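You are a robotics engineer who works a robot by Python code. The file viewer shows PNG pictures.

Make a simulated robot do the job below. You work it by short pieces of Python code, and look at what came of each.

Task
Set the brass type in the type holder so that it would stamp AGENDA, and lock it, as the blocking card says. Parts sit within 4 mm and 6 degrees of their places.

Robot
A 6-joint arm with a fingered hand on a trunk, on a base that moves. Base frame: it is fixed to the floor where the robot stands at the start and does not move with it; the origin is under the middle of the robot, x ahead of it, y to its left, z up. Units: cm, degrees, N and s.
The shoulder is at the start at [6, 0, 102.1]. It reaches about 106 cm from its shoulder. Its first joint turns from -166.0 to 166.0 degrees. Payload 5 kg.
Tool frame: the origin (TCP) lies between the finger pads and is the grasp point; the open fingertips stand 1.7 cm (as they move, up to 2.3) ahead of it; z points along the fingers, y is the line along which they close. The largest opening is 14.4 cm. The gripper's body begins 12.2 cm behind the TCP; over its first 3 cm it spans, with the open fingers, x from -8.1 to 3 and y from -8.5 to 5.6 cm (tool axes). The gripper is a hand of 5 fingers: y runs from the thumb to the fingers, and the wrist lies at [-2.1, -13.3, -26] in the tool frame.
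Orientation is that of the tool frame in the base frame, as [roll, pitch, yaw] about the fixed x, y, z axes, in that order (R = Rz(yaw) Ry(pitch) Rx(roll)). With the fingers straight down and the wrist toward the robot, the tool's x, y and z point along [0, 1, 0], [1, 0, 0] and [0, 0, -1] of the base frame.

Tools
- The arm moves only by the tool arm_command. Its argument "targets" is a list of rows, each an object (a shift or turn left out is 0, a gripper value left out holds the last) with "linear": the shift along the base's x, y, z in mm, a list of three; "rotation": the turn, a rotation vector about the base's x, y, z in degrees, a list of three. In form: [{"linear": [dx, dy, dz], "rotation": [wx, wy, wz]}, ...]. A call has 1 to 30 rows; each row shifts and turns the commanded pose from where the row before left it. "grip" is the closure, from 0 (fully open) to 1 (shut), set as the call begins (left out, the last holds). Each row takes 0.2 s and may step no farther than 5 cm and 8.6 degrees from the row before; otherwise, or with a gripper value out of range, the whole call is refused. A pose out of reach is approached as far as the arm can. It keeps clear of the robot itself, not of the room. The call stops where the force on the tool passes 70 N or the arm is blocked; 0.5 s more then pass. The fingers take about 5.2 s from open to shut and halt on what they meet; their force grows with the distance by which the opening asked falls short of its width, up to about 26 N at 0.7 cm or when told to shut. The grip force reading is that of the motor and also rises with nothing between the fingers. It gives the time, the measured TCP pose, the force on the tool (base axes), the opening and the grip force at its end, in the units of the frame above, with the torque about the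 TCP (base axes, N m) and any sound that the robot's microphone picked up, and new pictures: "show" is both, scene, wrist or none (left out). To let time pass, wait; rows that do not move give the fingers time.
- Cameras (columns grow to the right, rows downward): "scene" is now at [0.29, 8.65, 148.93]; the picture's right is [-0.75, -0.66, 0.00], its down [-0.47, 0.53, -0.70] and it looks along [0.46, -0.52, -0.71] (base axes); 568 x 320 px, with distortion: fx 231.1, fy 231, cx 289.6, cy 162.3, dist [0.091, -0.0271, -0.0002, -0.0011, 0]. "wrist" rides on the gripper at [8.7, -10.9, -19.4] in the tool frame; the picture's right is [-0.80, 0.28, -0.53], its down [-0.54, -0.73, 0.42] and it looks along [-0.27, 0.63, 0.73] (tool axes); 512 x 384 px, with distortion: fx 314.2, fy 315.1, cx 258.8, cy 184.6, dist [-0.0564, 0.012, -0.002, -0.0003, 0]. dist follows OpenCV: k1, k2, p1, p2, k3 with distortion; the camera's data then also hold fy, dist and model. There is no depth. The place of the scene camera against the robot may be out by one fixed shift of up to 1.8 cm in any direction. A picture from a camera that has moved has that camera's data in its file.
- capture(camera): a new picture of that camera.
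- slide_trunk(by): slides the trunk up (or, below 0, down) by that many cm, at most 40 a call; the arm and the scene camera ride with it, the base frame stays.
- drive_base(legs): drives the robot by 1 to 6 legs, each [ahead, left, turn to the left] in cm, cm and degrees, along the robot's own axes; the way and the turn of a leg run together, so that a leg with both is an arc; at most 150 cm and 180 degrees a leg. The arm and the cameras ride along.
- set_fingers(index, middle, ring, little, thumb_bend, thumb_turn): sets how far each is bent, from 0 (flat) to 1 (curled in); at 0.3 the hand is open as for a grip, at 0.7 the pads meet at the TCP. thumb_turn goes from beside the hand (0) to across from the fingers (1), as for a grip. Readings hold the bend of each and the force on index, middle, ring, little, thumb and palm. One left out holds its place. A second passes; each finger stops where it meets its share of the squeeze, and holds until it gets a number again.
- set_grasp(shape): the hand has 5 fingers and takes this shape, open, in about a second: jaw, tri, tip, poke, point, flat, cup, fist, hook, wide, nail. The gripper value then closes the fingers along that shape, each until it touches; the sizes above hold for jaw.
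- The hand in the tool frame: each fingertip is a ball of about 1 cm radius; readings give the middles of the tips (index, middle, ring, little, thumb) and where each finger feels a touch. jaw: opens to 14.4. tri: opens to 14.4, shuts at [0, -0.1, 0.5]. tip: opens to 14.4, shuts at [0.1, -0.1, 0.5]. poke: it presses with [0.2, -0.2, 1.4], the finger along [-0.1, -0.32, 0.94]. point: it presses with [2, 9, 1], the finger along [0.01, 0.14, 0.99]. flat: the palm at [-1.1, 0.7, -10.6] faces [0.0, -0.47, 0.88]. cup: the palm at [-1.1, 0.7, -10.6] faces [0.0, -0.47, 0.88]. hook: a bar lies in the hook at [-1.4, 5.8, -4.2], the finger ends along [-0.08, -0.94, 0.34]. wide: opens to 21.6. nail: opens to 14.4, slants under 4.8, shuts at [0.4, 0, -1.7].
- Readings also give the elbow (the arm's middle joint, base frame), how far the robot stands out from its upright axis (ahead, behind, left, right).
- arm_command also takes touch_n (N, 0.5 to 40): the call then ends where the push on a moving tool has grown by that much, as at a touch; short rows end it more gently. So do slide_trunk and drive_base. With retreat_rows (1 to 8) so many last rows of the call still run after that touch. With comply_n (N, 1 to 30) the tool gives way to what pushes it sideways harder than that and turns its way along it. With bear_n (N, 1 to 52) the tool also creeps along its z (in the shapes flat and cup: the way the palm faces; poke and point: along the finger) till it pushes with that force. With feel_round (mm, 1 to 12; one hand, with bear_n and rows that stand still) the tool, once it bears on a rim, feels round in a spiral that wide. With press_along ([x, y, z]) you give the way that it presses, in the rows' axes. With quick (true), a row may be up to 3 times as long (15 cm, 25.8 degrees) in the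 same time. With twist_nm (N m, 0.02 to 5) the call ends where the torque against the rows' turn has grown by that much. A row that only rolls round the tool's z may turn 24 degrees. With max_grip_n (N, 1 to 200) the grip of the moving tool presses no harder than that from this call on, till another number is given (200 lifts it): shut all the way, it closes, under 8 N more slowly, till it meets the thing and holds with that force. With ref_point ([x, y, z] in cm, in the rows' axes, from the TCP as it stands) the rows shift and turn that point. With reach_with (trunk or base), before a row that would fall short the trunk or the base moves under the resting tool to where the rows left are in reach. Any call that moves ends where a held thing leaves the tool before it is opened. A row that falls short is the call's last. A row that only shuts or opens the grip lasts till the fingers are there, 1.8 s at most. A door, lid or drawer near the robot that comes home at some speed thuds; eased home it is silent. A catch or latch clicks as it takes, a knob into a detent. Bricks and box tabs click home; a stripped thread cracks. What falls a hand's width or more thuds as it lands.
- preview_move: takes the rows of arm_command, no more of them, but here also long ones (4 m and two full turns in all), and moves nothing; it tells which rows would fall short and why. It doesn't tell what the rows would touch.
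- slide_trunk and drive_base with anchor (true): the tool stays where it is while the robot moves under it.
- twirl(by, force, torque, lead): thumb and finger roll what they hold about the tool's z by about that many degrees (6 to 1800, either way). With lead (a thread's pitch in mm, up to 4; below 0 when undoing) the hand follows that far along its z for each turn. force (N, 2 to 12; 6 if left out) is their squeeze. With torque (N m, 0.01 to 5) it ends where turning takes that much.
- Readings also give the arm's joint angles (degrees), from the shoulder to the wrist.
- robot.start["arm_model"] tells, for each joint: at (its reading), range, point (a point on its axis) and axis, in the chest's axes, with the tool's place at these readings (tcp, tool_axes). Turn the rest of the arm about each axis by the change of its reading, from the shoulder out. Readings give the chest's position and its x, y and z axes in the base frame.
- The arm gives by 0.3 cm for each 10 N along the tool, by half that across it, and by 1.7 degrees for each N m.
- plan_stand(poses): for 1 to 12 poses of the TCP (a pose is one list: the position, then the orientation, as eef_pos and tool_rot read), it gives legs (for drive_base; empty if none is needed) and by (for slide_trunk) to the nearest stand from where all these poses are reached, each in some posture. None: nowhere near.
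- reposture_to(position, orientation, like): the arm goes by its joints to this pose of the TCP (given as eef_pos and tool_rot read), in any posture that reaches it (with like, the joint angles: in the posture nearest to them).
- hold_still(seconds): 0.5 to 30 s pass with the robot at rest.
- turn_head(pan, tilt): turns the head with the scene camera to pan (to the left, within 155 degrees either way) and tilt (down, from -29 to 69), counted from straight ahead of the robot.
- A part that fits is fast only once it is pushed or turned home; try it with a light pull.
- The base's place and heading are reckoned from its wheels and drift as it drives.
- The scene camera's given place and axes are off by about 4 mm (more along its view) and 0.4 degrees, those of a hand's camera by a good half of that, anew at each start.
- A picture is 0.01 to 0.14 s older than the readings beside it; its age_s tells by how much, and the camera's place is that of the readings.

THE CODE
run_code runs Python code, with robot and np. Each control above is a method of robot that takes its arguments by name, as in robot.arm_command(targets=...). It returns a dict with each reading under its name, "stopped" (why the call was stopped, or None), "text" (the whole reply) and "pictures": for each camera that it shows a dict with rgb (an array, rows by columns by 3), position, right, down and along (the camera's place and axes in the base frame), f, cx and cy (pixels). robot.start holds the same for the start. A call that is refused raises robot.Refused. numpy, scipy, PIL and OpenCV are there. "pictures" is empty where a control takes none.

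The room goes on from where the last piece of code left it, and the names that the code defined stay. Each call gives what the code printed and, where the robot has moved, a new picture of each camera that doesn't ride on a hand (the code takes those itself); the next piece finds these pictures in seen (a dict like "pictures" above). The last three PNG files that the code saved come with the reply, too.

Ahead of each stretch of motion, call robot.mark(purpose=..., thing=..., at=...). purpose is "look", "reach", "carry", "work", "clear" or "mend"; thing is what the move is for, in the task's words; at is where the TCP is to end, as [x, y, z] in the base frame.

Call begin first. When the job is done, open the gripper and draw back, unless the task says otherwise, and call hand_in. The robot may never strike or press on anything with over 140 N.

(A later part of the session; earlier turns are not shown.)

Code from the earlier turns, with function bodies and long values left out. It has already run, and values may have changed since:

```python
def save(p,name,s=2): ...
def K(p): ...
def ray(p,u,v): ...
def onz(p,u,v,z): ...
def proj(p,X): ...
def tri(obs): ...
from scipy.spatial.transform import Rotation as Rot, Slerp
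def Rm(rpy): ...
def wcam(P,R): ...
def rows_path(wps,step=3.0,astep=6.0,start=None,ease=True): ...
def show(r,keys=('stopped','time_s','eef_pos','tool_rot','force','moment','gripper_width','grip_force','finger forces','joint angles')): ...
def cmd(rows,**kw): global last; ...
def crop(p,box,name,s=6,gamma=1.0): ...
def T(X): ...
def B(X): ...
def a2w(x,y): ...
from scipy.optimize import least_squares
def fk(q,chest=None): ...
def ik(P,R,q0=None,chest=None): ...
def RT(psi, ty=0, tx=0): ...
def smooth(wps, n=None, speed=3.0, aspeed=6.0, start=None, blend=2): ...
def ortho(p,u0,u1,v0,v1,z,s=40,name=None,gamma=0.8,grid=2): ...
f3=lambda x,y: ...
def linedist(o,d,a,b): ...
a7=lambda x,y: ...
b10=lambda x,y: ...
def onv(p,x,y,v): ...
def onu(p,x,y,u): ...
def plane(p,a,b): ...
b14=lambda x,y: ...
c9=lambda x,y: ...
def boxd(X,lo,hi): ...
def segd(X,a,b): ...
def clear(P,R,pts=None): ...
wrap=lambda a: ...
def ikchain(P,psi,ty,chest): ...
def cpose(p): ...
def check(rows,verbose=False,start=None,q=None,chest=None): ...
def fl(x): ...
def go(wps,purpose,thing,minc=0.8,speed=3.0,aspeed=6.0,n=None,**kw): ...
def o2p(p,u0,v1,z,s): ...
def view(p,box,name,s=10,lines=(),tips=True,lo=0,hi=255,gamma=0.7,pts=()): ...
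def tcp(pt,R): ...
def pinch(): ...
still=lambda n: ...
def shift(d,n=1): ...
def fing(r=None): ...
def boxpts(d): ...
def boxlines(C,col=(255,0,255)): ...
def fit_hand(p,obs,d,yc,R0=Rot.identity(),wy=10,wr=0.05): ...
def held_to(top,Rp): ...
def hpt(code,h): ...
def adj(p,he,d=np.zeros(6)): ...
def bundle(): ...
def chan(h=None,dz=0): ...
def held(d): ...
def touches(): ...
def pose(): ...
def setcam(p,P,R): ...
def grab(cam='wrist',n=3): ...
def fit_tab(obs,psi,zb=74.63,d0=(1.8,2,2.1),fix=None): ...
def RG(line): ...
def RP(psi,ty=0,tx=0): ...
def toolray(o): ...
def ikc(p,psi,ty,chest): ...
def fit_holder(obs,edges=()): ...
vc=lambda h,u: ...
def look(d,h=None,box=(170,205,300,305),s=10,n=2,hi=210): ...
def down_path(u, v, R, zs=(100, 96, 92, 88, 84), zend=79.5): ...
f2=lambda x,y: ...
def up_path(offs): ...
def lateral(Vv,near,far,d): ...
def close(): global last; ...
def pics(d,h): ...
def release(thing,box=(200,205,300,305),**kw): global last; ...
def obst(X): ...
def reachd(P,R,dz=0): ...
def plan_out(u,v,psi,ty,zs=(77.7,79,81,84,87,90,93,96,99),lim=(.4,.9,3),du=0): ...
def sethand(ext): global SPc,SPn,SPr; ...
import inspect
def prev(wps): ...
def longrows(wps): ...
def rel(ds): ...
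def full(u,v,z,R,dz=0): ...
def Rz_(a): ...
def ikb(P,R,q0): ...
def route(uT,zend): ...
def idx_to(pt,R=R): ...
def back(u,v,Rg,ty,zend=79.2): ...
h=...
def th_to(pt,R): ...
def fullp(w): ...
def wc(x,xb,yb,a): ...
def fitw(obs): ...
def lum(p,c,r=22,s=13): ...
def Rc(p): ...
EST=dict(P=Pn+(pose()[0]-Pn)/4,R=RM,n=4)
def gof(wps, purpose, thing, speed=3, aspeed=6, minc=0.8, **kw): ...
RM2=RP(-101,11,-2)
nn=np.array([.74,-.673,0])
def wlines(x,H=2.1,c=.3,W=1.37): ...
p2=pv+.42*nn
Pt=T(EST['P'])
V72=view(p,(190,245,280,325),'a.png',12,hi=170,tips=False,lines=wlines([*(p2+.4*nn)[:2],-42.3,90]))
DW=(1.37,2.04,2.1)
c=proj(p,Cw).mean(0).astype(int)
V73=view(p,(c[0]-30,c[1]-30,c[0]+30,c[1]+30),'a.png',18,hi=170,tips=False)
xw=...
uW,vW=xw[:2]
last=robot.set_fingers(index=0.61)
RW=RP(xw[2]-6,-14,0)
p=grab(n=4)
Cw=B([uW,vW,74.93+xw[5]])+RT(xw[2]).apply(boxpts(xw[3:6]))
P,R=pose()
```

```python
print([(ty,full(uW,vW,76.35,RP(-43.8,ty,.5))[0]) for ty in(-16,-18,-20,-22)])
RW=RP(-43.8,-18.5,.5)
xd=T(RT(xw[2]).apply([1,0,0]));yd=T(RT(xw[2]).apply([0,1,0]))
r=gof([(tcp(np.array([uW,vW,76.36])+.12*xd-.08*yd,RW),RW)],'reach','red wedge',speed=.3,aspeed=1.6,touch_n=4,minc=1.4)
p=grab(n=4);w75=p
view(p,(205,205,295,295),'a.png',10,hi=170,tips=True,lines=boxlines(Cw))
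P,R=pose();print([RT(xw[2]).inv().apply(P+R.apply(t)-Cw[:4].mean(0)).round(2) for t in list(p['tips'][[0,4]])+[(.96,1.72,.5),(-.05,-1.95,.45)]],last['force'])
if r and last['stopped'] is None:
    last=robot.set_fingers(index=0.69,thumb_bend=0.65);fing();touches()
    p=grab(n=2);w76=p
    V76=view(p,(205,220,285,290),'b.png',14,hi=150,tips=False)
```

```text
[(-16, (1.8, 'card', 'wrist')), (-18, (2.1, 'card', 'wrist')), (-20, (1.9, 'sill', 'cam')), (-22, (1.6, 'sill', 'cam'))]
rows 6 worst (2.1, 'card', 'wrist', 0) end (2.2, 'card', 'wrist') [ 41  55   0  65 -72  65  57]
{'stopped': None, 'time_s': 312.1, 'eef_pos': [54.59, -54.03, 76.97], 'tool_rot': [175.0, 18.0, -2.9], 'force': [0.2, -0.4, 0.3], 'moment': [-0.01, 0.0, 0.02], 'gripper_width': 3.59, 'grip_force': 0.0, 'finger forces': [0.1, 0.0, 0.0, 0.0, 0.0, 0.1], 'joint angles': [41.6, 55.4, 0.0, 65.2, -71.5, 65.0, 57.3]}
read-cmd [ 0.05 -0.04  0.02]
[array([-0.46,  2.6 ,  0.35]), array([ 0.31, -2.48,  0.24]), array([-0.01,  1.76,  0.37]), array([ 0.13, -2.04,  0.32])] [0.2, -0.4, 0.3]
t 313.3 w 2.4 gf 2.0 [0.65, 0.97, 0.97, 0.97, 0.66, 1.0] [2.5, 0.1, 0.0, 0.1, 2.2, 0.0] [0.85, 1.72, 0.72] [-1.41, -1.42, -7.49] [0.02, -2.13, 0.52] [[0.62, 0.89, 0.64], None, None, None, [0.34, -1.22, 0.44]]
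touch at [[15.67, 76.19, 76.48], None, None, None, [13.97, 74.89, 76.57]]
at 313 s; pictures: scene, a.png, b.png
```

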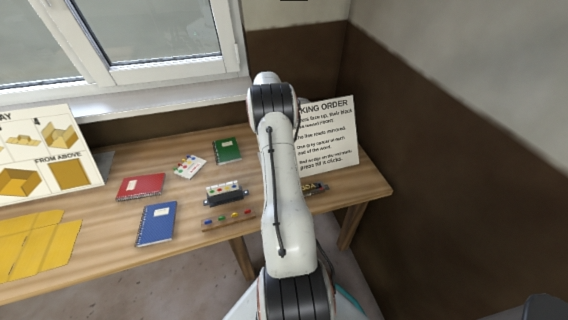

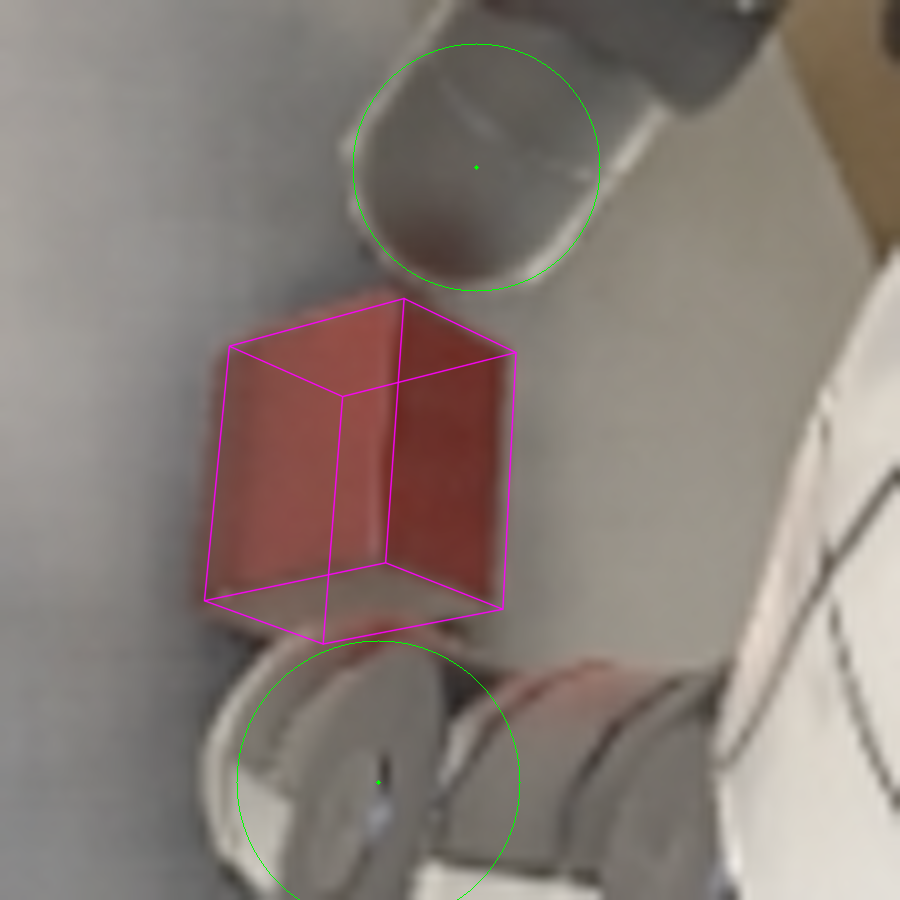

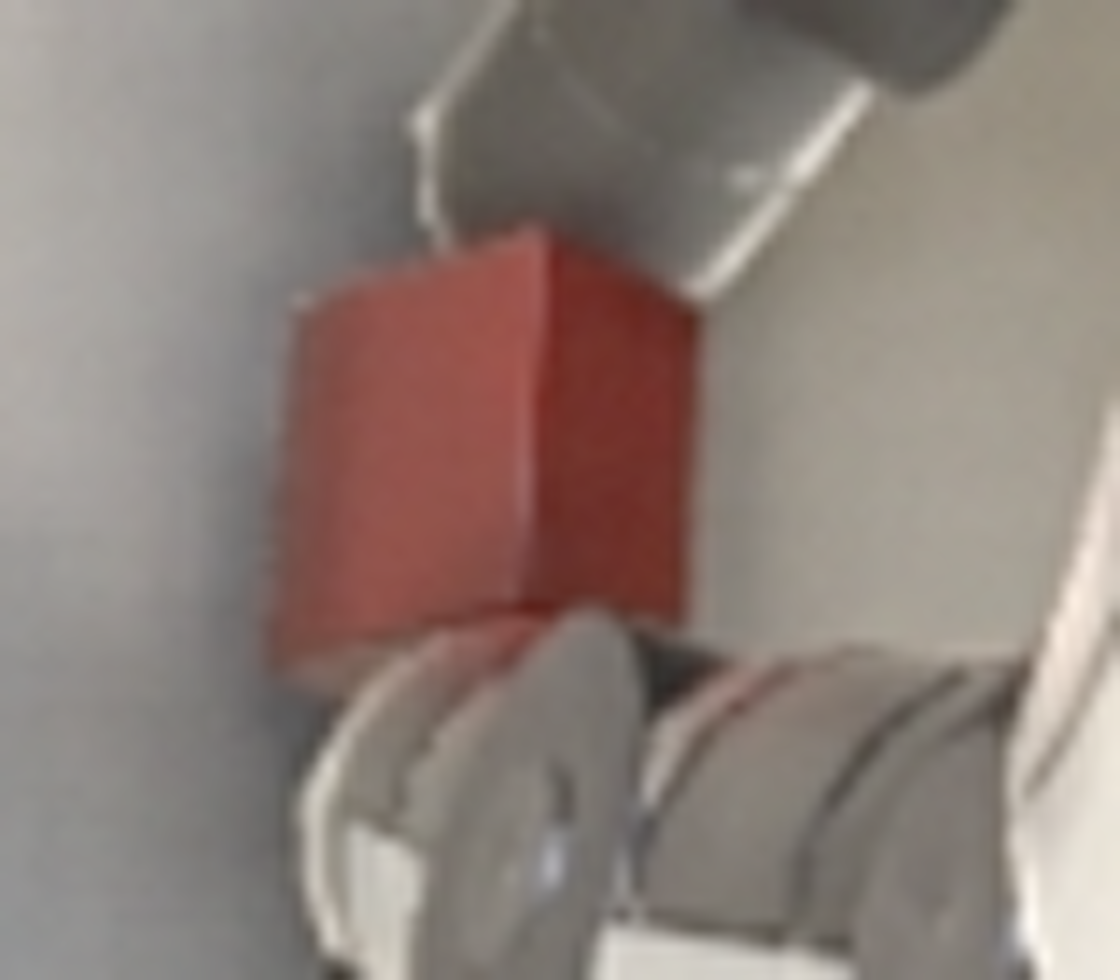

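```python
close()
p=grab(n=4);w77=p
V77=view(p,(205,220,285,290),'b.png',14,hi=150,tips=False)
```

```text
t 314.2 w 2.2 gf 9.3 [0.64, 0.97, 0.97, 0.97, 0.66, 1.0] [8.9, 0.0, 0.1, 0.0, 9.7, 0.1] [0.87, 1.72, 0.8] [-1.41, -1.42, -7.49] [0.02, -1.79, 0.41] [[0.74, 1.0, 0.73], None, None, None, [0.26, -1.01, 0.51]]
touch at [[15.69, 76.28, 76.36], None, None, None, [14.17, 74.87, 76.55]]
at 314 s; pictures: scene, b.png
```

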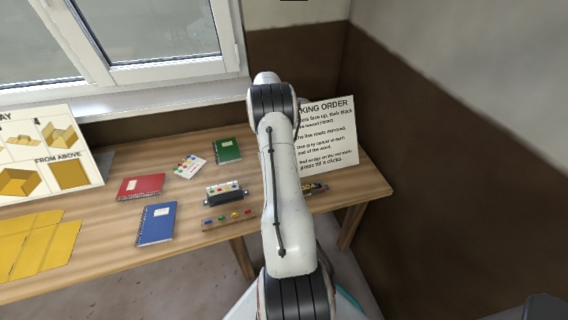

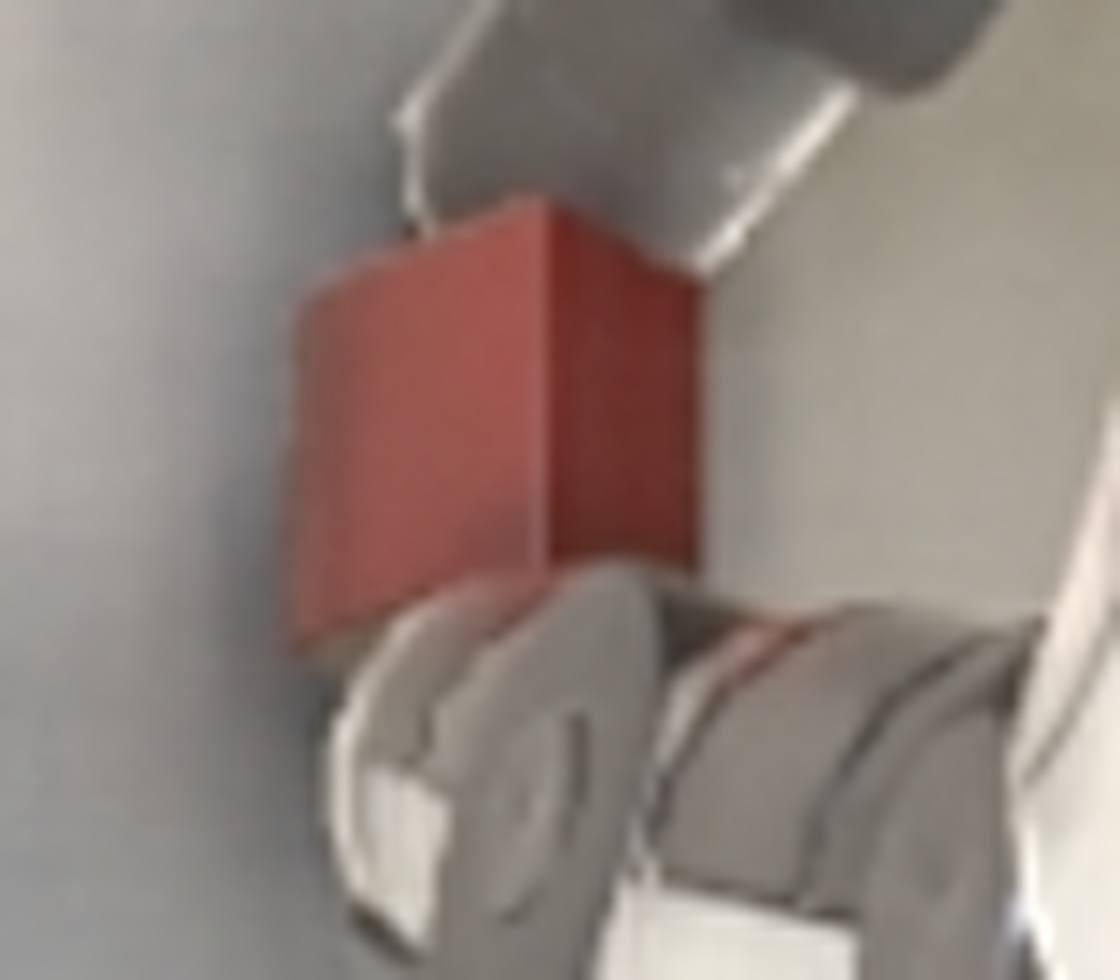

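```python
DW=(1.35,2.04,1.81)
ob={0:V77(546,188),1:V77(708,272),3:V77(543,575),4:V77(295,305),7:V77(284,662)}
hp,hR,C=fit_hand(w77,ob,DW,0.0,pose()[1].inv()*RT(-38),wr=0.1);print(T(C).round(2)[[0,3,4,7]],(RT(-38).inv()*pose()[1]*hR).as_rotvec(degrees=True).round(1))
uT=10.83
wW=up_path([(0,3),(.2,6),(.5,13),(.6,22)])+[held_to((14.3,70,104),RT(-46))]+route(uT,79.9)[1:]
r=go(wW,'carry','red wedge',speed=3.3,aspeed=7.9,minc=1.6)
fing()
if r: p,VA,VB=pics(DW,h);w78=p
```

```text
in hand [ 0.44  0.02  0.04  5.3  -2.32  0.65] res [-0.5  1.  -0.3  0.2  0.1 -0.4  0.2 -0.5  0.5 -0.5 -0.4  0.5 -0.2  0.1]
[[15.   76.88 76.92]
 [13.68 75.33 77.11]
 [14.9  76.74 75.12]
 [13.58 75.2  75.31]] [ 5.3 -0.3  2.4]
rows 30 worst (2.3, 'sill', 'cam', 0) end (4.9, 'card', 'wrist') [ 64  43   0  85 -41 126 118]
{'stopped': None, 'time_s': 320.7, 'eef_pos': [29.29, -31.58, 79.88], 'tool_rot': [169.9, 15.7, -144.0], 'force': [-0.3, 0.8, 0.0], 'moment': [0.0, 0.0, 0.01], 'gripper_width': 2.2, 'grip_force': 8.6, 'finger forces': [8.8, 0.0, 0.0, 0.0, 8.9, 0.0], 'joint angles': [64.2, 42.5, 0.0, 86.2, -40.8, 124.8, 118.3]}
t 320.7 w 2.2 gf 8.6 [0.64, 0.97, 0.97, 0.97, 0.66, 1.0] [8.8, 0.0, 0.0, 0.0, 8.9, 0.0] [1.0, 1.68, 0.77] [-1.41, -1.42, -7.49] [0.02, -1.79, 0.41] [[0.67, 1.09, 0.69], None, None, None, [0.33, -0.98, 0.56]]
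at 321 s; pictures: scene, c.png, a.png, b.png
```

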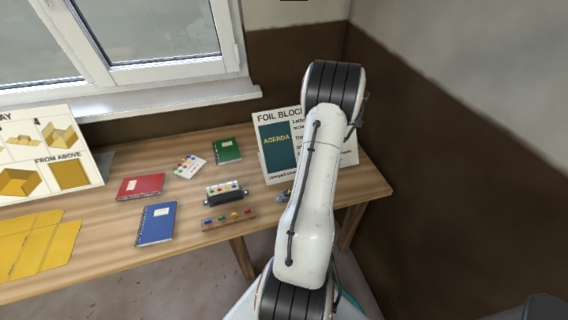

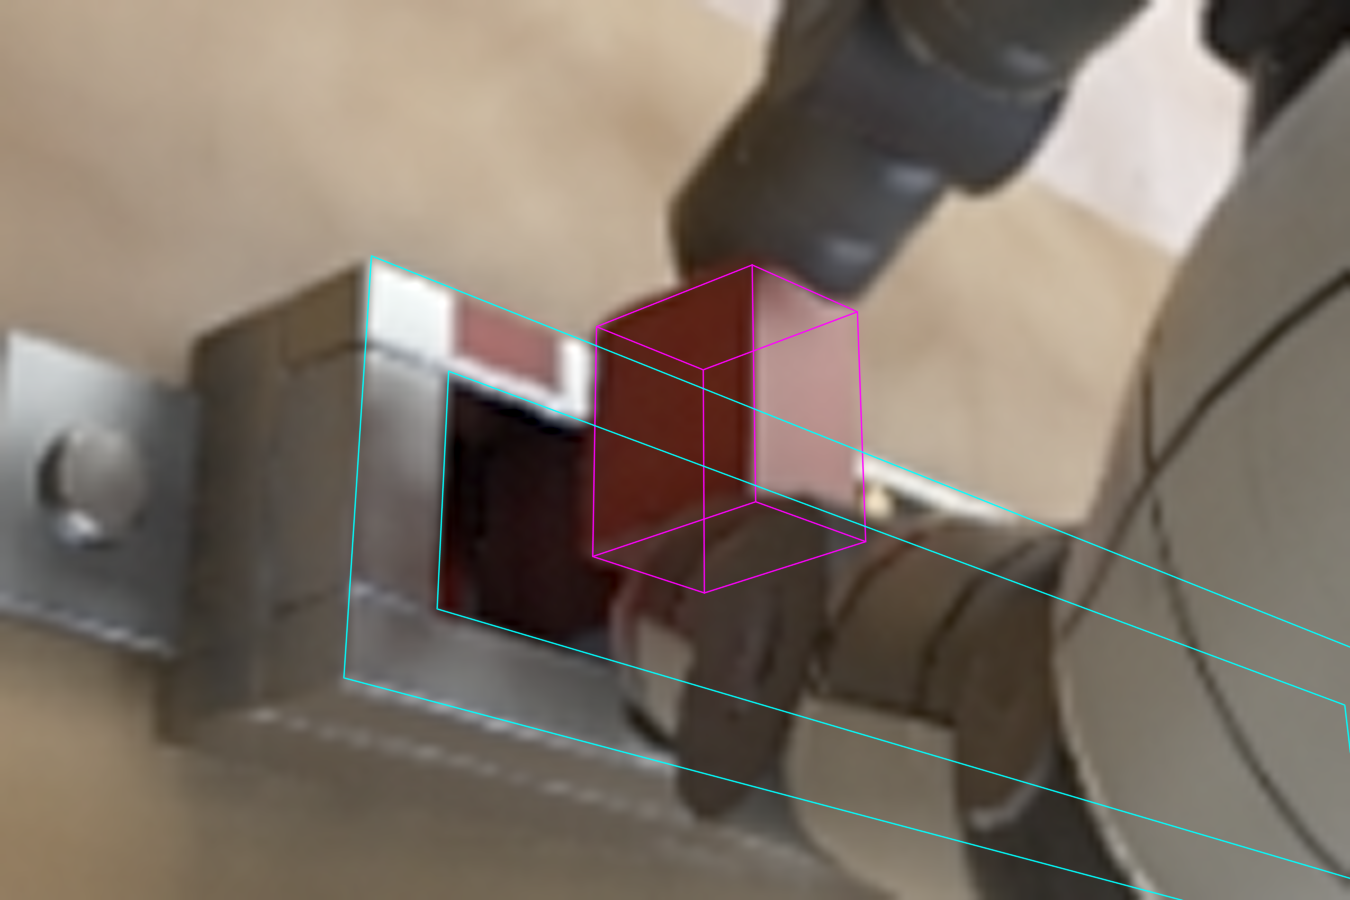

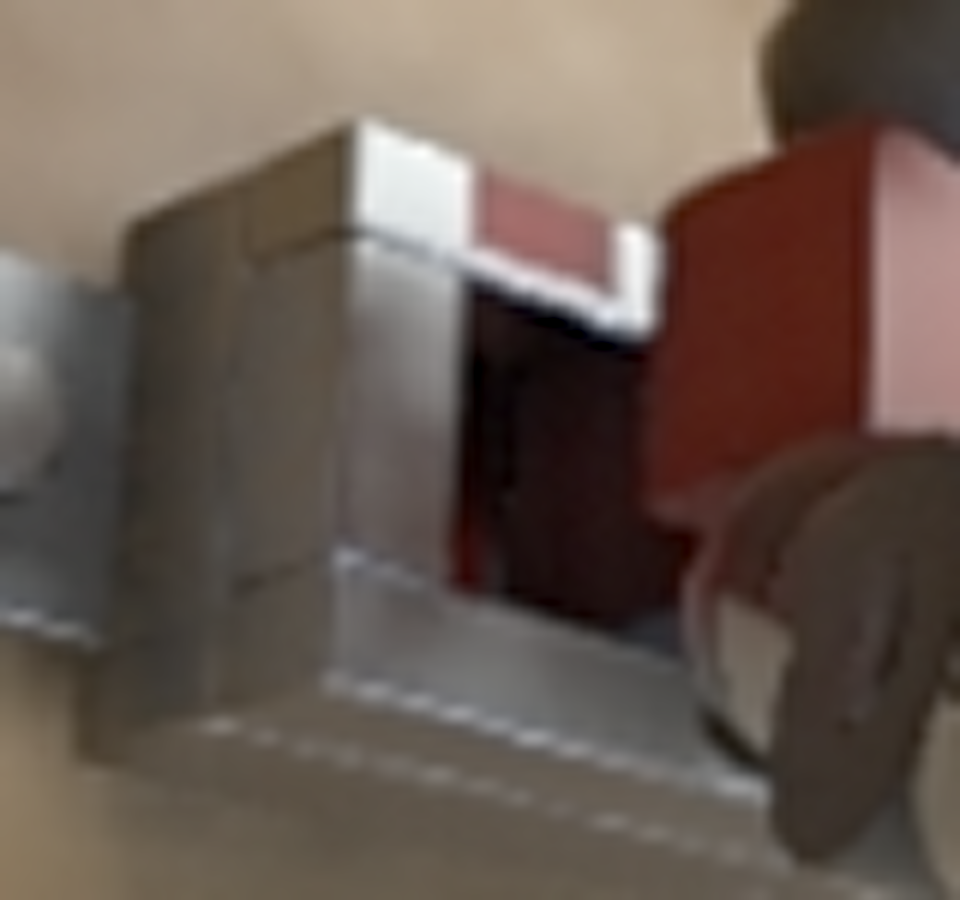

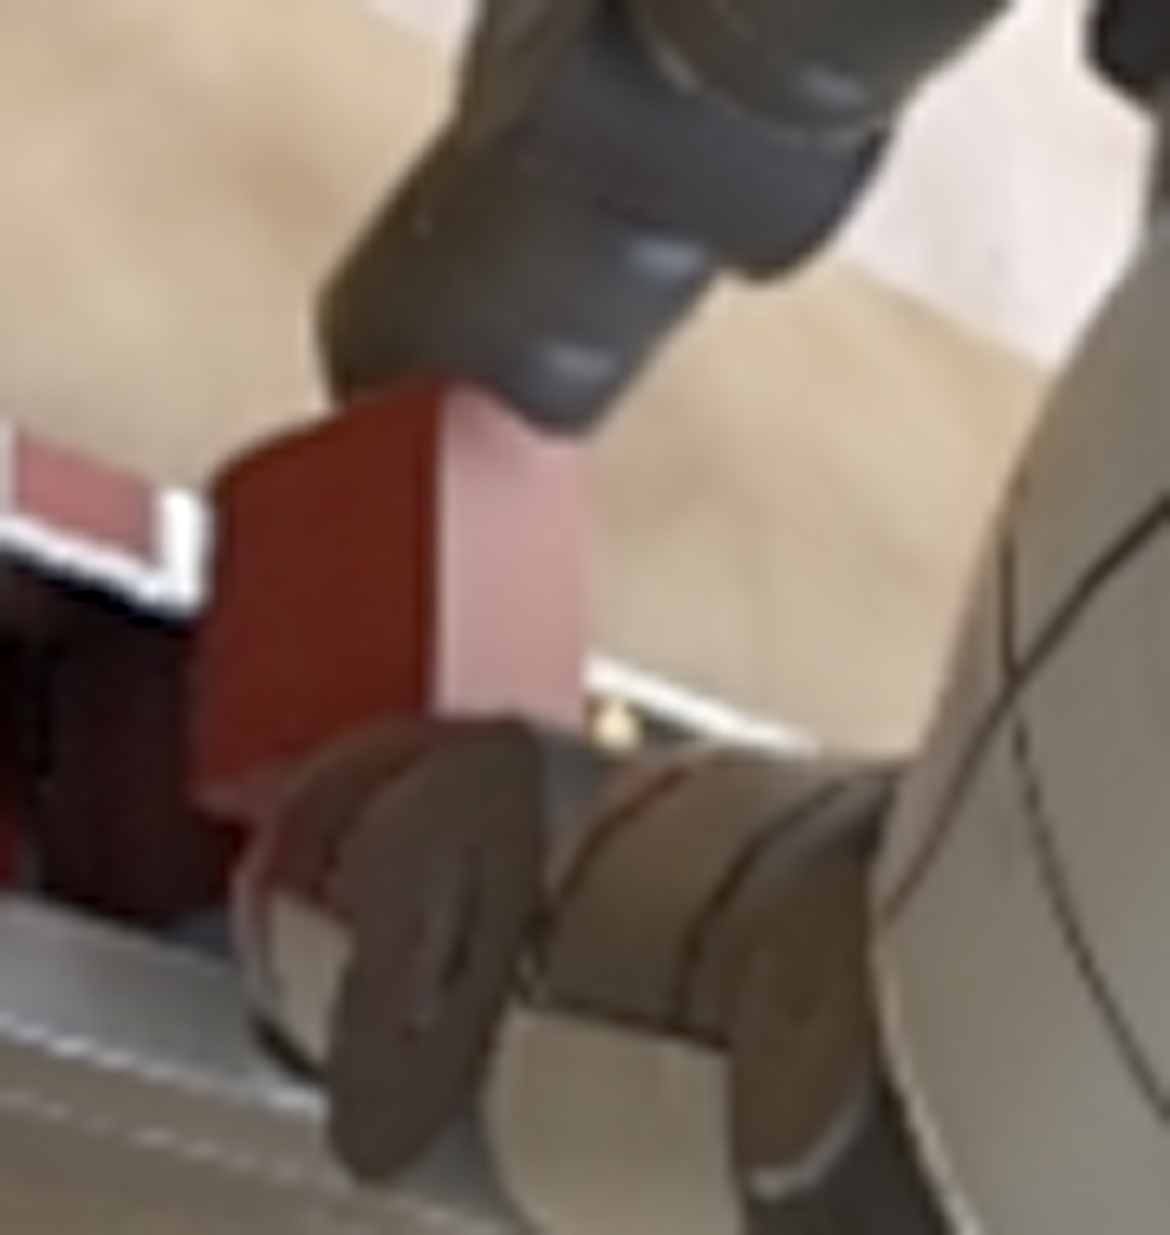

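```python
h=fit_holder([('RoNot',VA(357,118)),('RiNit',VA(468,277)),('RiFit',VA(447,592)),('RoFot',VA(323,682)),('RoNob',VA(126,228)),('RoFob',VA(76,763))],
 [('Not',VB(780,735)),('Nit',VA(630,343)),('Fit',VA(590,625)),('Fot',VA(740,797))])
print('Rend',hpt('RiNit',h).round(2),'S rim',T(onz(*VA(615,635),76.38)).round(2))
for n_,o in dict(Not=VB(780,735),Nit=VA(630,343),Fit=VA(590,625),Fot=VA(740,797),RiN=VA(468,277),RiF=VA(447,592)).items(): print(n_,T(onz(*o,76.38)).round(2))
P,R=pose();hR0=hR
def wpts(Hs,c,W=1.36,L=2.04,H=2.12):
    s=[(1,1),(-1,1),(-1,-1),(1,-1)]
    return np.array([(a*W/2,b*L/2,0) for a,b in s]+[(a*W/2,b*L/2,Hs) for a,b in s]+[(a*(W/2-c),b*(L/2-c),H) for a,b in s])
ob={0:VB(440,368),1:VB(597,440),3:VB(436,722),4:VB(255,438),8:VB(213,478),11:VB(188,795),2:VB(585,775)}
def Cx(x): return x[:3]+(Rot.from_rotvec(x[3:6],degrees=True)*hR0).apply(wpts(x[6],x[7]))
def f(x):
    q=proj(w78,P+R.apply(Cx(x)));mid=x[:3]+(Rot.from_rotvec(x[3:6],degrees=True)*hR0).apply([0,0,.4])
    return np.r_[np.concatenate([q[i]-o[1:] for i,o in ob.items()]),10*(mid[1]-.04),.1*x[3:6],(x[6]-1.6)*.5,(x[7]-.2)*.5]
s=least_squares(f,np.r_[.44,0,.1,0,0,0,1.6,.2]);x=s.x;print(x.round(2),s.fun.round(1))
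hp=x[:3];hR=Rot.from_rotvec(x[3:6],degrees=True)*hR0;WP=wpts(x[6],x[7])
def wheld():
    P,R=pose();return P+R.apply(hp+hR.apply(WP))
def wl(C): return [(C[[0,1,2,3,0,4,8,11,7,3]],(255,0,255)),(C[[4,7,6,10,11]],(255,0,255))]
C=wheld();print(T(C).round(2),(RT(-180).inv()*R*hR).as_rotvec(degrees=True).round(1))
view(w78,(205,215,285,290),'b.png',14,hi=200,tips=False,lines=wl(C)+chan(h));touches()
ortho(w78,8.5,13,39.5,44,T(C)[0,2],220,'c.png',gamma=.6,grid=1)
```

```text
holder [ 4.18 41.86 -0.16] rms 0.3 LiNit [-3.27 40.81 76.38] LiFit [-3.26 42.95 76.38]
Rend [11.62 40.76 76.38] S rim [10.15 42.86 76.38]
Not [ 3.75 40.01 76.38]
Nit [10.07 40.81 76.38]
Fit [10.38 42.84 76.38]
Fot [ 8.96 43.71 76.38]
RiN [11.57 40.77 76.38]
RiF [11.63 42.9  76.38]
[ 0.43  0.09  0.09 -4.07 -2.18  0.92  1.56  0.08] [-0.   0.5  0.4 -0.  -0.5 -0.2  0.1  0.3 -0.8  0.2 -0.3 -0.7  1.1  0.
  0.1 -0.4 -0.2  0.1 -0.  -0.1]
[[11.23 40.57 79.69]
 [ 9.87 40.58 79.77]
 [ 9.88 42.61 79.65]
 [11.23 42.61 79.57]
 [11.14 40.48 78.13]
 [ 9.78 40.49 78.21]
 [ 9.78 42.52 78.09]
 [11.14 42.52 78.01]
 [11.03 40.53 77.57]
 [ 9.82 40.53 77.65]
 [ 9.83 42.42 77.54]
 [11.03 42.41 77.47]] [-3.3 -3.4  0.2]
touch at [[10.28, 40.53, 79.2], None, None, None, [10.64, 42.6, 79.07]]
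at 321 s; pictures: b.png, c.png
```

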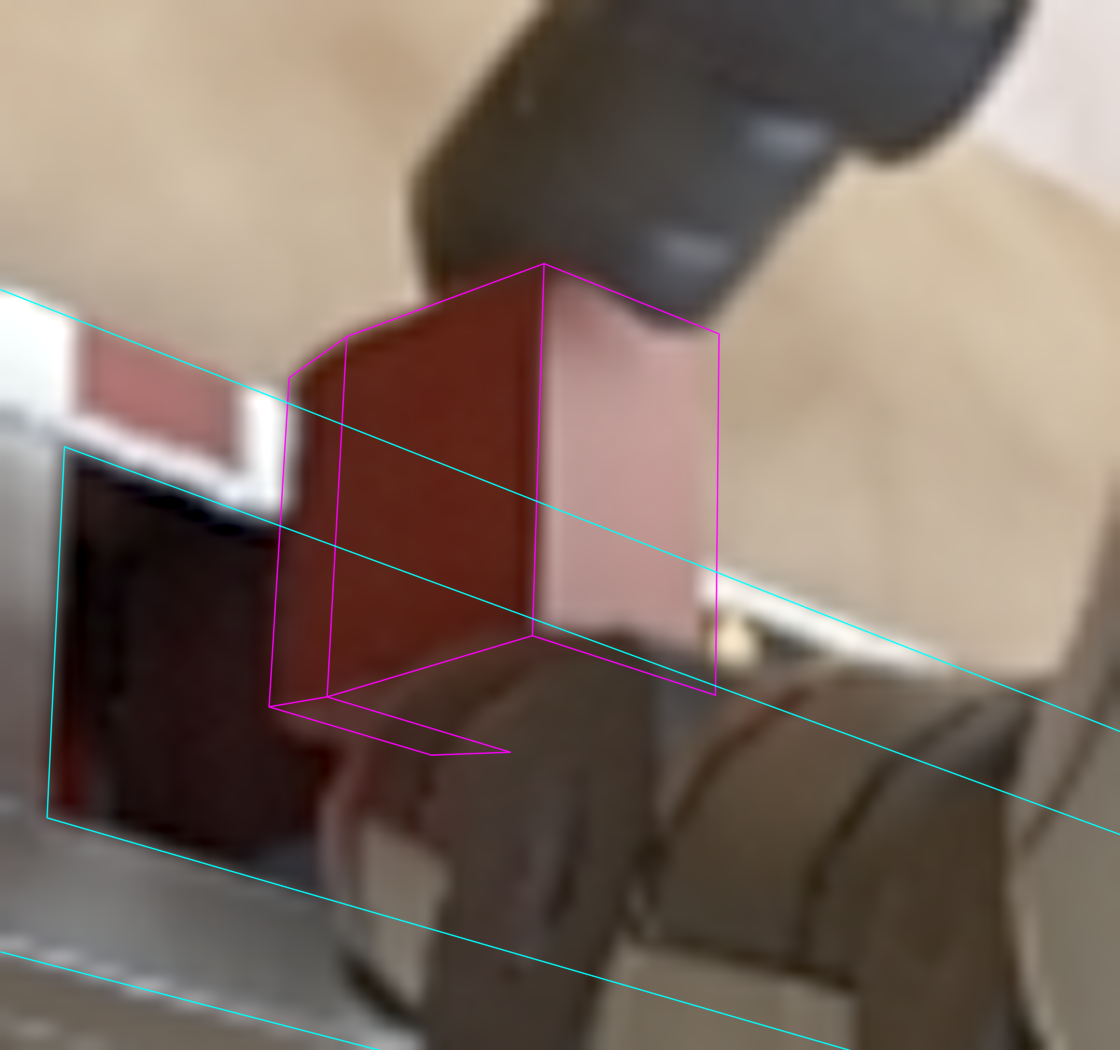

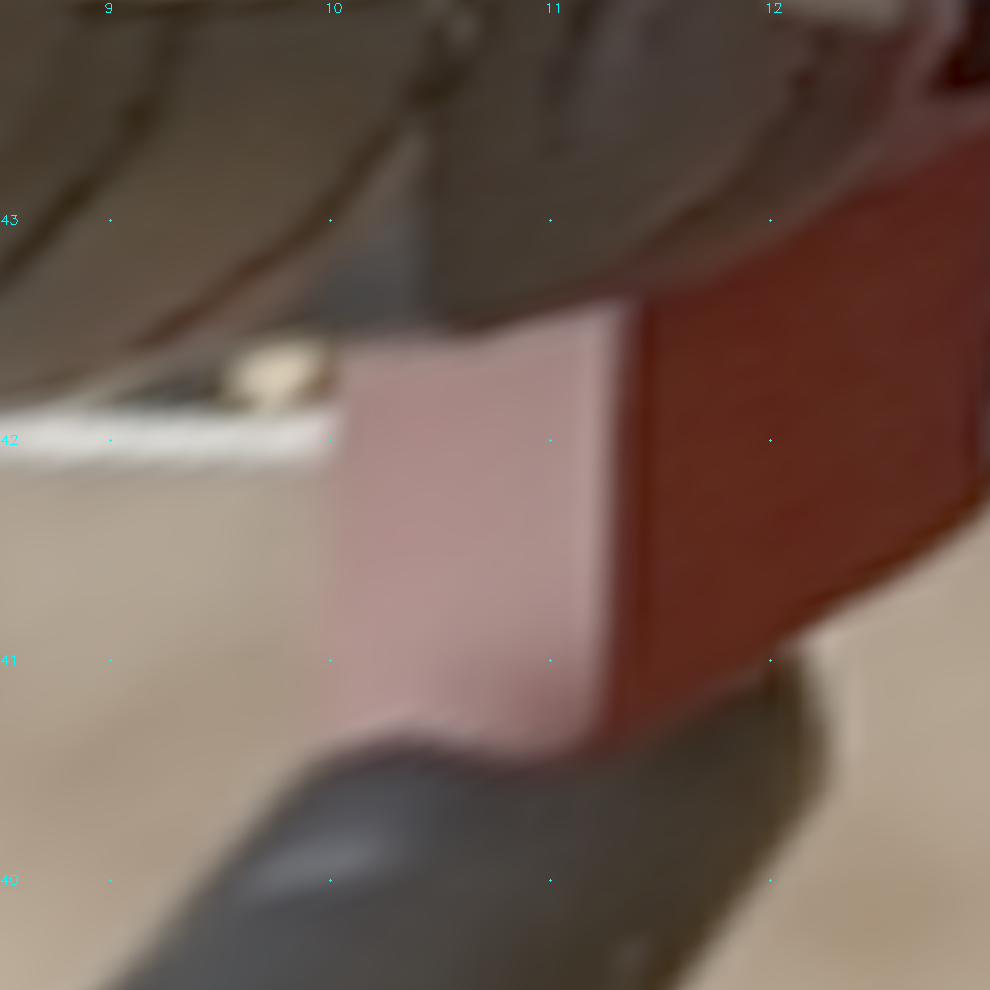

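```python
V78=view(w78,(205,215,285,290),'b.png',14,hi=200,tips=False)
def wpts(Hs,c,W=1.34,L=2.04,H=2.12):
    s=[(1,1),(-1,1),(-1,-1),(1,-1)]
    return np.array([(a*W/2,b*L/2,0) for a,b in s]+[(a*W/2,b*L/2,Hs) for a,b in s]+[(a*(W/2-c),b*L/2,H) for a,b in s])
ob={0:V78(543,260),1:V78(712,337),3:V78(537,640),4:V78(352,335),8:V78(300,375),11:V78(272,722)}
ed=[((1,2),V78(702,630)),((8,11),V78(287,515))]
def f(x):
    q=proj(w78,P+R.apply(Cx(x)));mid=x[:3]+(Rot.from_rotvec(x[3:6],degrees=True)*hR0).apply([0,0,.4])
    e=[]
    for (i,j),o in ed:
        d=(q[j]-q[i])/np.linalg.norm(q[j]-q[i]);w_=np.array(o[1:])-q[i];e.append(d[0]*w_[1]-d[1]*w_[0])
    return np.r_[np.concatenate([q[i]-o[1:] for i,o in ob.items()]),e,10*(mid[1]-.04),.15*x[3:6],(x[6]-1.6)*.5,(x[7]-.2)*.5]
s=least_squares(f,np.r_[.44,0,.1,0,0,0,1.6,.2]);x=s.x;print(x.round(2),s.fun.round(1))
hp=x[:3];hR=Rot.from_rotvec(x[3:6],degrees=True)*hR0;WP=wpts(x[6],x[7])
C=wheld();print(T(C).round(2),(RT(-180).inv()*R*hR).as_rotvec(degrees=True).round(1))
view(w78,(205,215,285,290),'b.png',14,hi=200,tips=False,lines=wl(C)+chan(h))
# where the wedge's top was in the hand on the tray (known height)
x76=fit_tab({0:V76(546,220),1:V76(706,308),3:V76(525,607),4:V76(293,315),7:V76(263,672)},-41,zb=74.93,d0=(1.34,2.04,1.82),fix=(5,5,5))
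P6,R6=cpose(w76);print(R6.inv().apply(B([x76[0],x76[1],76.75])-P6).round(2),(R6.inv()*RT(x76[2])*hR.inv()).as_rotvec(degrees=True).round(1))
```

```text
[ 0.43  0.09  0.13 -2.61  0.08  1.4   1.47  0.22] [ 0.2  0.4 -0.2  0.1 -0.2 -0.4 -0.1 -0.2 -0.3 -0.2  0.2  0.3  0.3  0.
 -0.  -0.4  0.   0.2 -0.1  0. ]
[[11.2  40.56 79.67]
 [ 9.86 40.58 79.69]
 [ 9.88 42.62 79.59]
 [11.22 42.6  79.57]
 [11.18 40.49 78.21]
 [ 9.84 40.51 78.22]
 [ 9.86 42.55 78.12]
 [11.2  42.53 78.11]
 [10.95 40.46 77.56]
 [10.05 40.48 77.57]
 [10.07 42.51 77.47]
 [10.97 42.5  77.46]] [-2.8 -0.7  0.7]
u,v,psi,w,l,h [ 14.92  75.51 -40.59   1.34   2.05   1.91] rms 0.42
[ 0.34 -0.07  0.36] [-2.   1.8  0.3]
at 321 s; pictures: b.png
```

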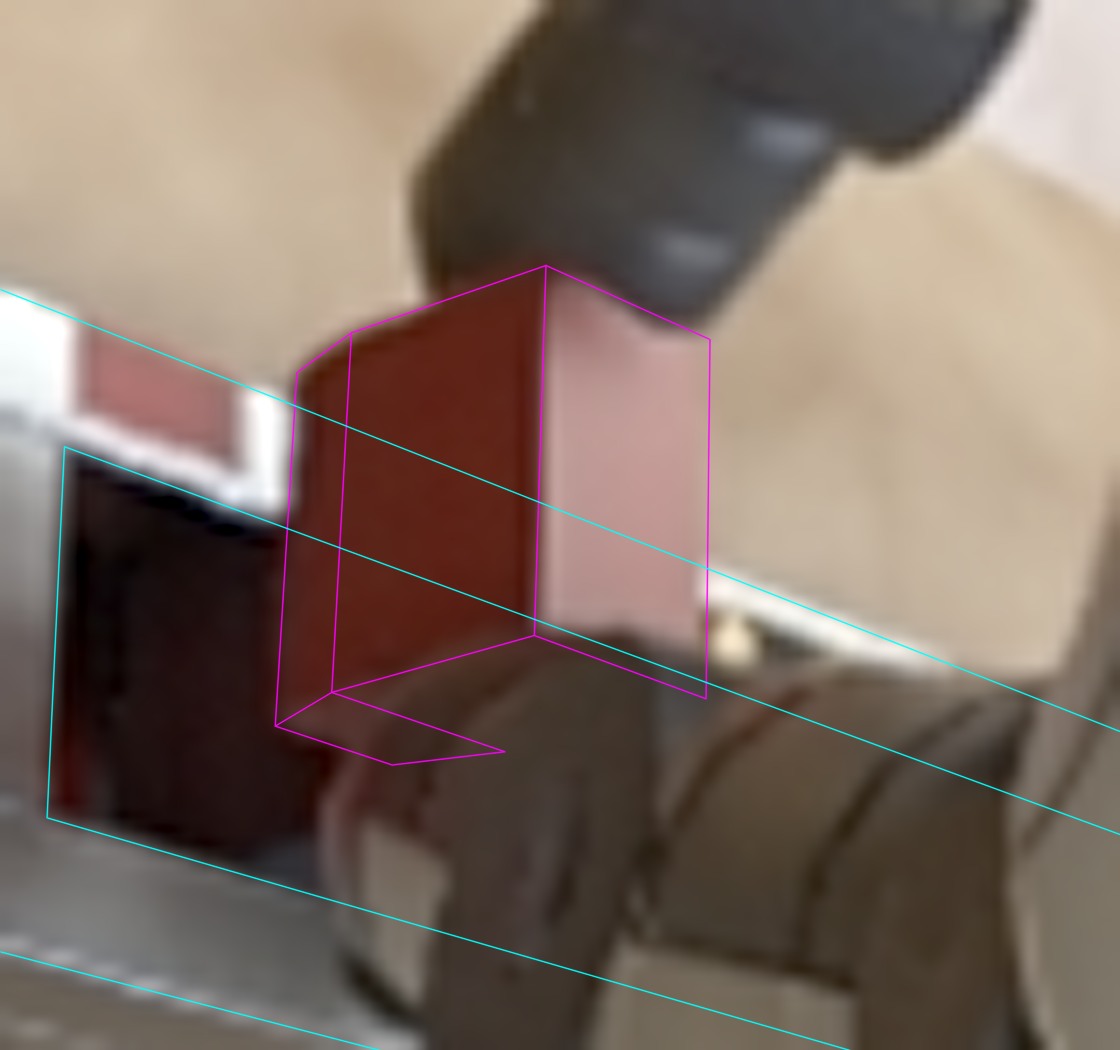

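```python
u=10.87;Rp=RT(-180.2)
P,R=pose();EST.update(P=P,R=R,n=1)
r=gof([held_to((u,41.84,79.55),Rp),held_to((u,41.84,78.72),Rp)],'carry','red wedge',speed=.25,aspeed=1,touch_n=3)
fing()
p=grab(n=6);w79=p
print(T(wheld()).round(2)[8:],pinch())
VB=view(p,(195,215,285,290),'b.png',14,hi=150,tips=False)
view(p,(195,215,285,290),'a.png',14,hi=150,tips=False,lines=wl(wheld())+chan(h))
```

```text
rows 9 worst (4.9, 'card', 'wrist', 0) end (4.9, 'card', 'thumb') [ 64  42   0  88 -37 119 120]
{'stopped': None, 'time_s': 323.0, 'eef_pos': [29.32, -32.12, 78.99], 'tool_rot': [172.8, 16.0, -142.6], 'force': [0.5, -0.6, 0.3], 'moment': [-0.01, -0.01, -0.03], 'gripper_width': 2.2, 'grip_force': 8.9, 'finger forces': [8.8, 0.0, 0.0, 0.0, 9.0, 0.1], 'joint angles': [64.5, 41.9, 0.0, 87.5, -37.9, 119.7, 120.0]}
read-cmd [0.1  0.11 0.02]
t 323.0 w 2.2 gf 8.9 [0.64, 0.97, 0.97, 0.97, 0.66, 1.0] [8.8, 0.0, 0.0, 0.0, 9.0, 0.1] [1.0, 1.68, 0.77] [-1.41, -1.42, -7.49] [0.02, -1.79, 0.41] [[0.7, 1.07, 0.73], None, None, None, [0.32, -1.03, 0.47]]
[[11.42 40.93 76.62]
 [10.52 40.93 76.62]
 [10.52 42.97 76.61]
 [11.42 42.97 76.61]] [10.95 42.06 78.35]
at 323 s; pictures: scene, b.png, a.png
```

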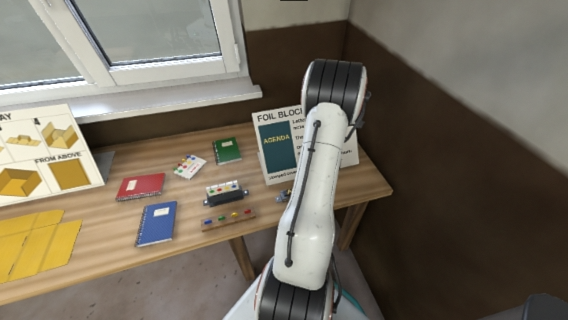

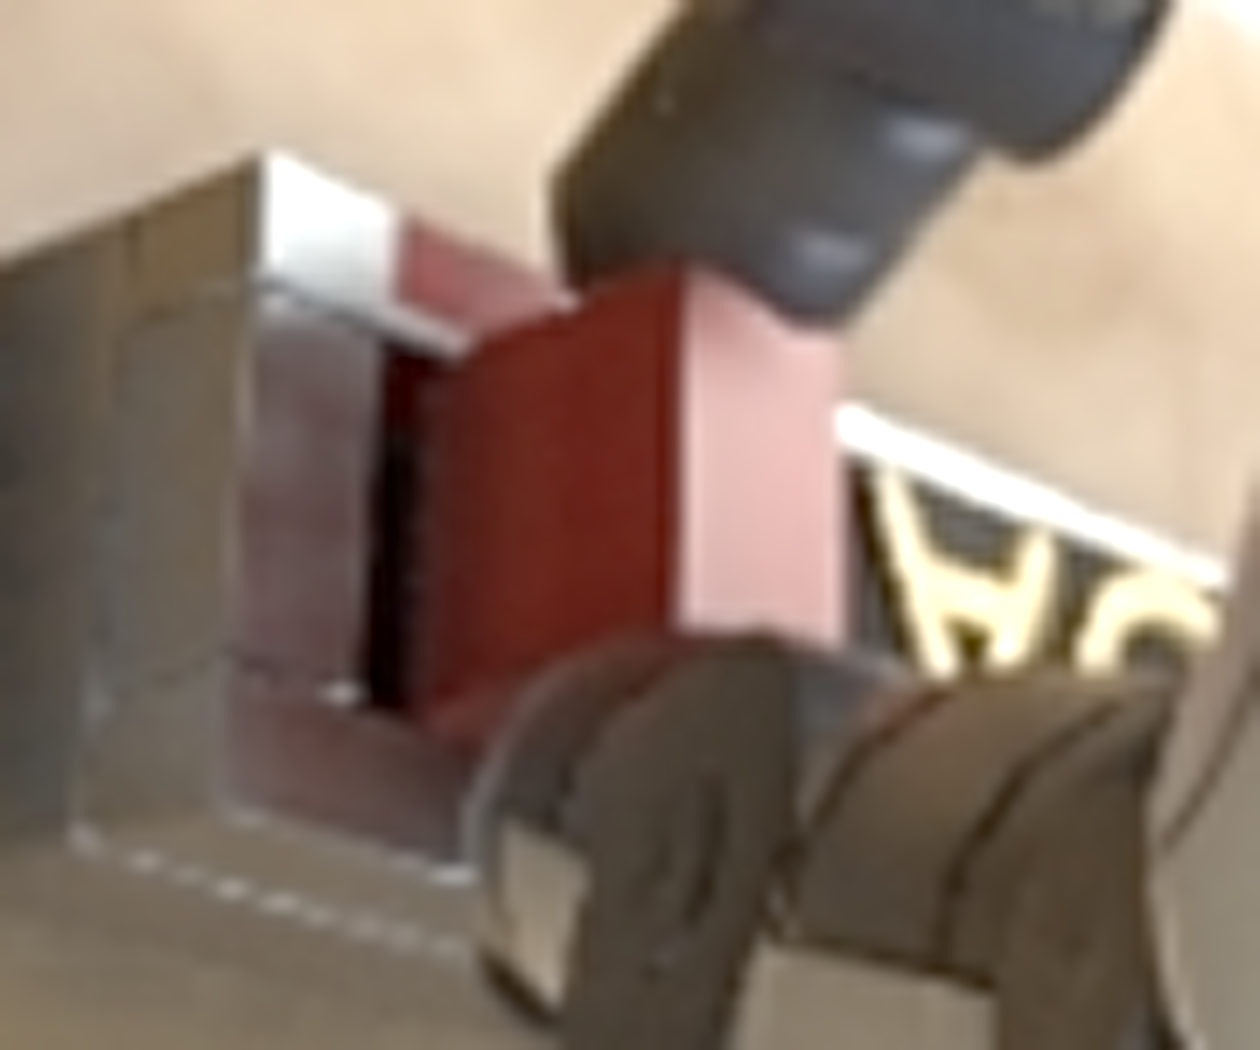

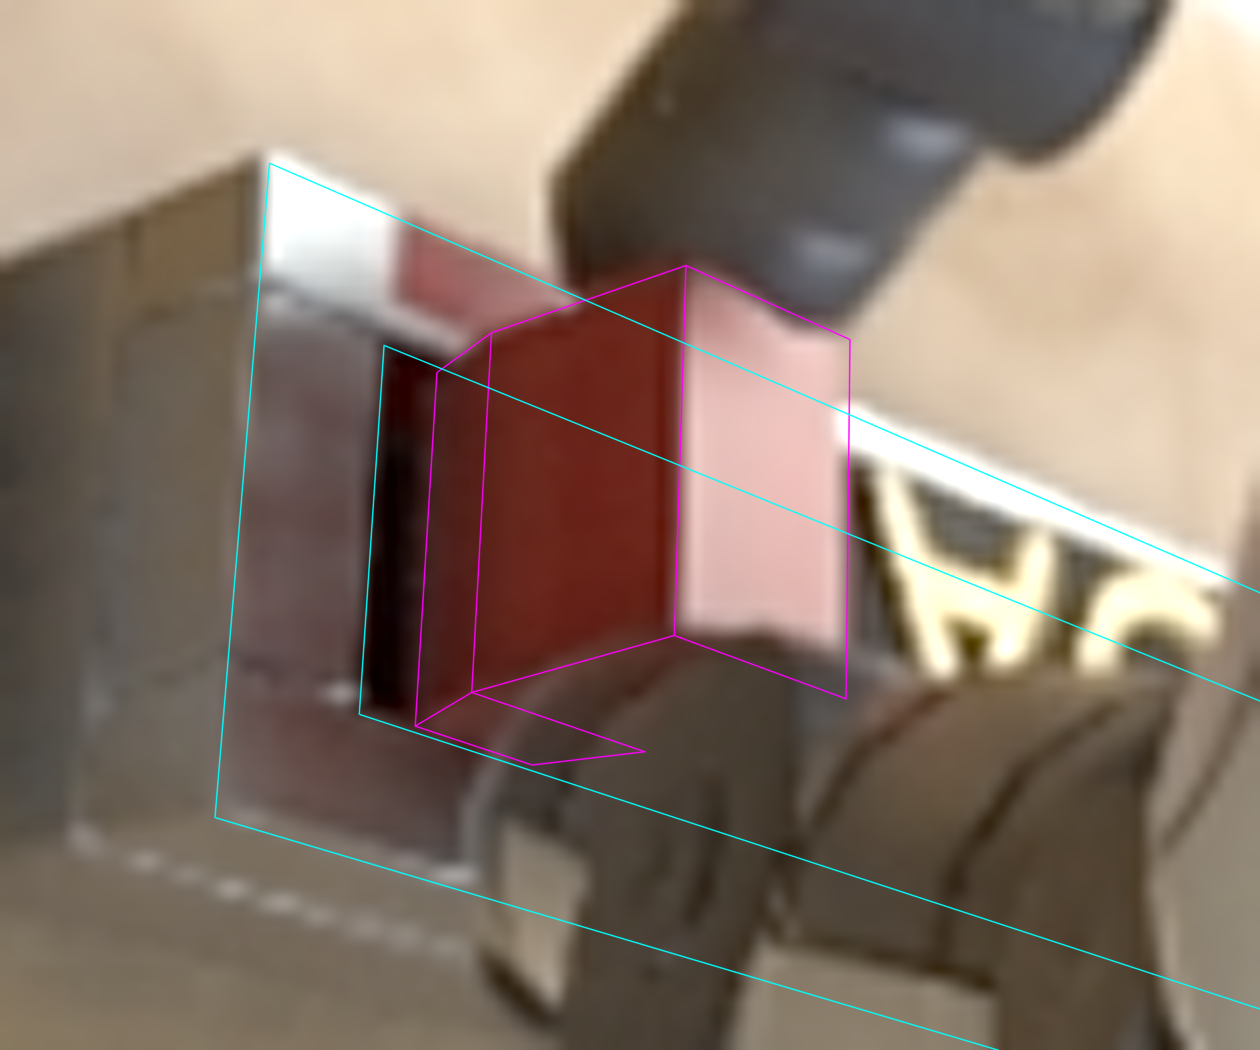

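```python
cmd(rel([(-.04,-.07,0),(-.04,-.06,-.02),(0,0,-.08),(0,0,-.12),(0,0,-.12),(0,0,-.12),(0,0,-.1)]),touch_n=3)
fing();print(pinch())
p=grab(n=6);w80=p
print(T(wheld()).round(2)[8:])
VB=view(p,(195,215,285,290),'b.png',14,hi=130,tips=False)
view(p,(195,215,285,290),'a.png',14,hi=150,tips=False,lines=wl(wheld())+chan(h))
```

```text
{'stopped': None, 'time_s': 325.5, 'eef_pos': [29.32, -31.98, 78.43], 'tool_rot': [172.8, 15.9, -142.7], 'force': [0.0, 0.0, 0.0], 'moment': [0.0, -0.01, 0.0], 'gripper_width': 2.2, 'grip_force': 9.3, 'finger forces': [9.1, 0.0, 0.1, 0.0, 9.0, 0.1], 'joint angles': [64.4, 42.1, 0.0, 87.9, -37.2, 118.5, 120.7]}
t 325.5 w 2.2 gf 9.3 [0.64, 0.97, 0.97, 0.97, 0.66, 1.0] [9.1, 0.0, 0.1, 0.0, 9.0, 0.1] [1.0, 1.68, 0.77] [-1.41, -1.42, -7.49] [0.02, -1.79, 0.41] [[0.72, 1.07, 0.7], None, None, None, [0.33, -1.06, 0.44]]
[10.82 41.96 77.8 ]
[[11.29 40.83 76.07]
 [10.39 40.83 76.07]
 [10.4  42.87 76.06]
 [11.3  42.87 76.06]]
at 325 s; pictures: scene, b.png, a.png
```

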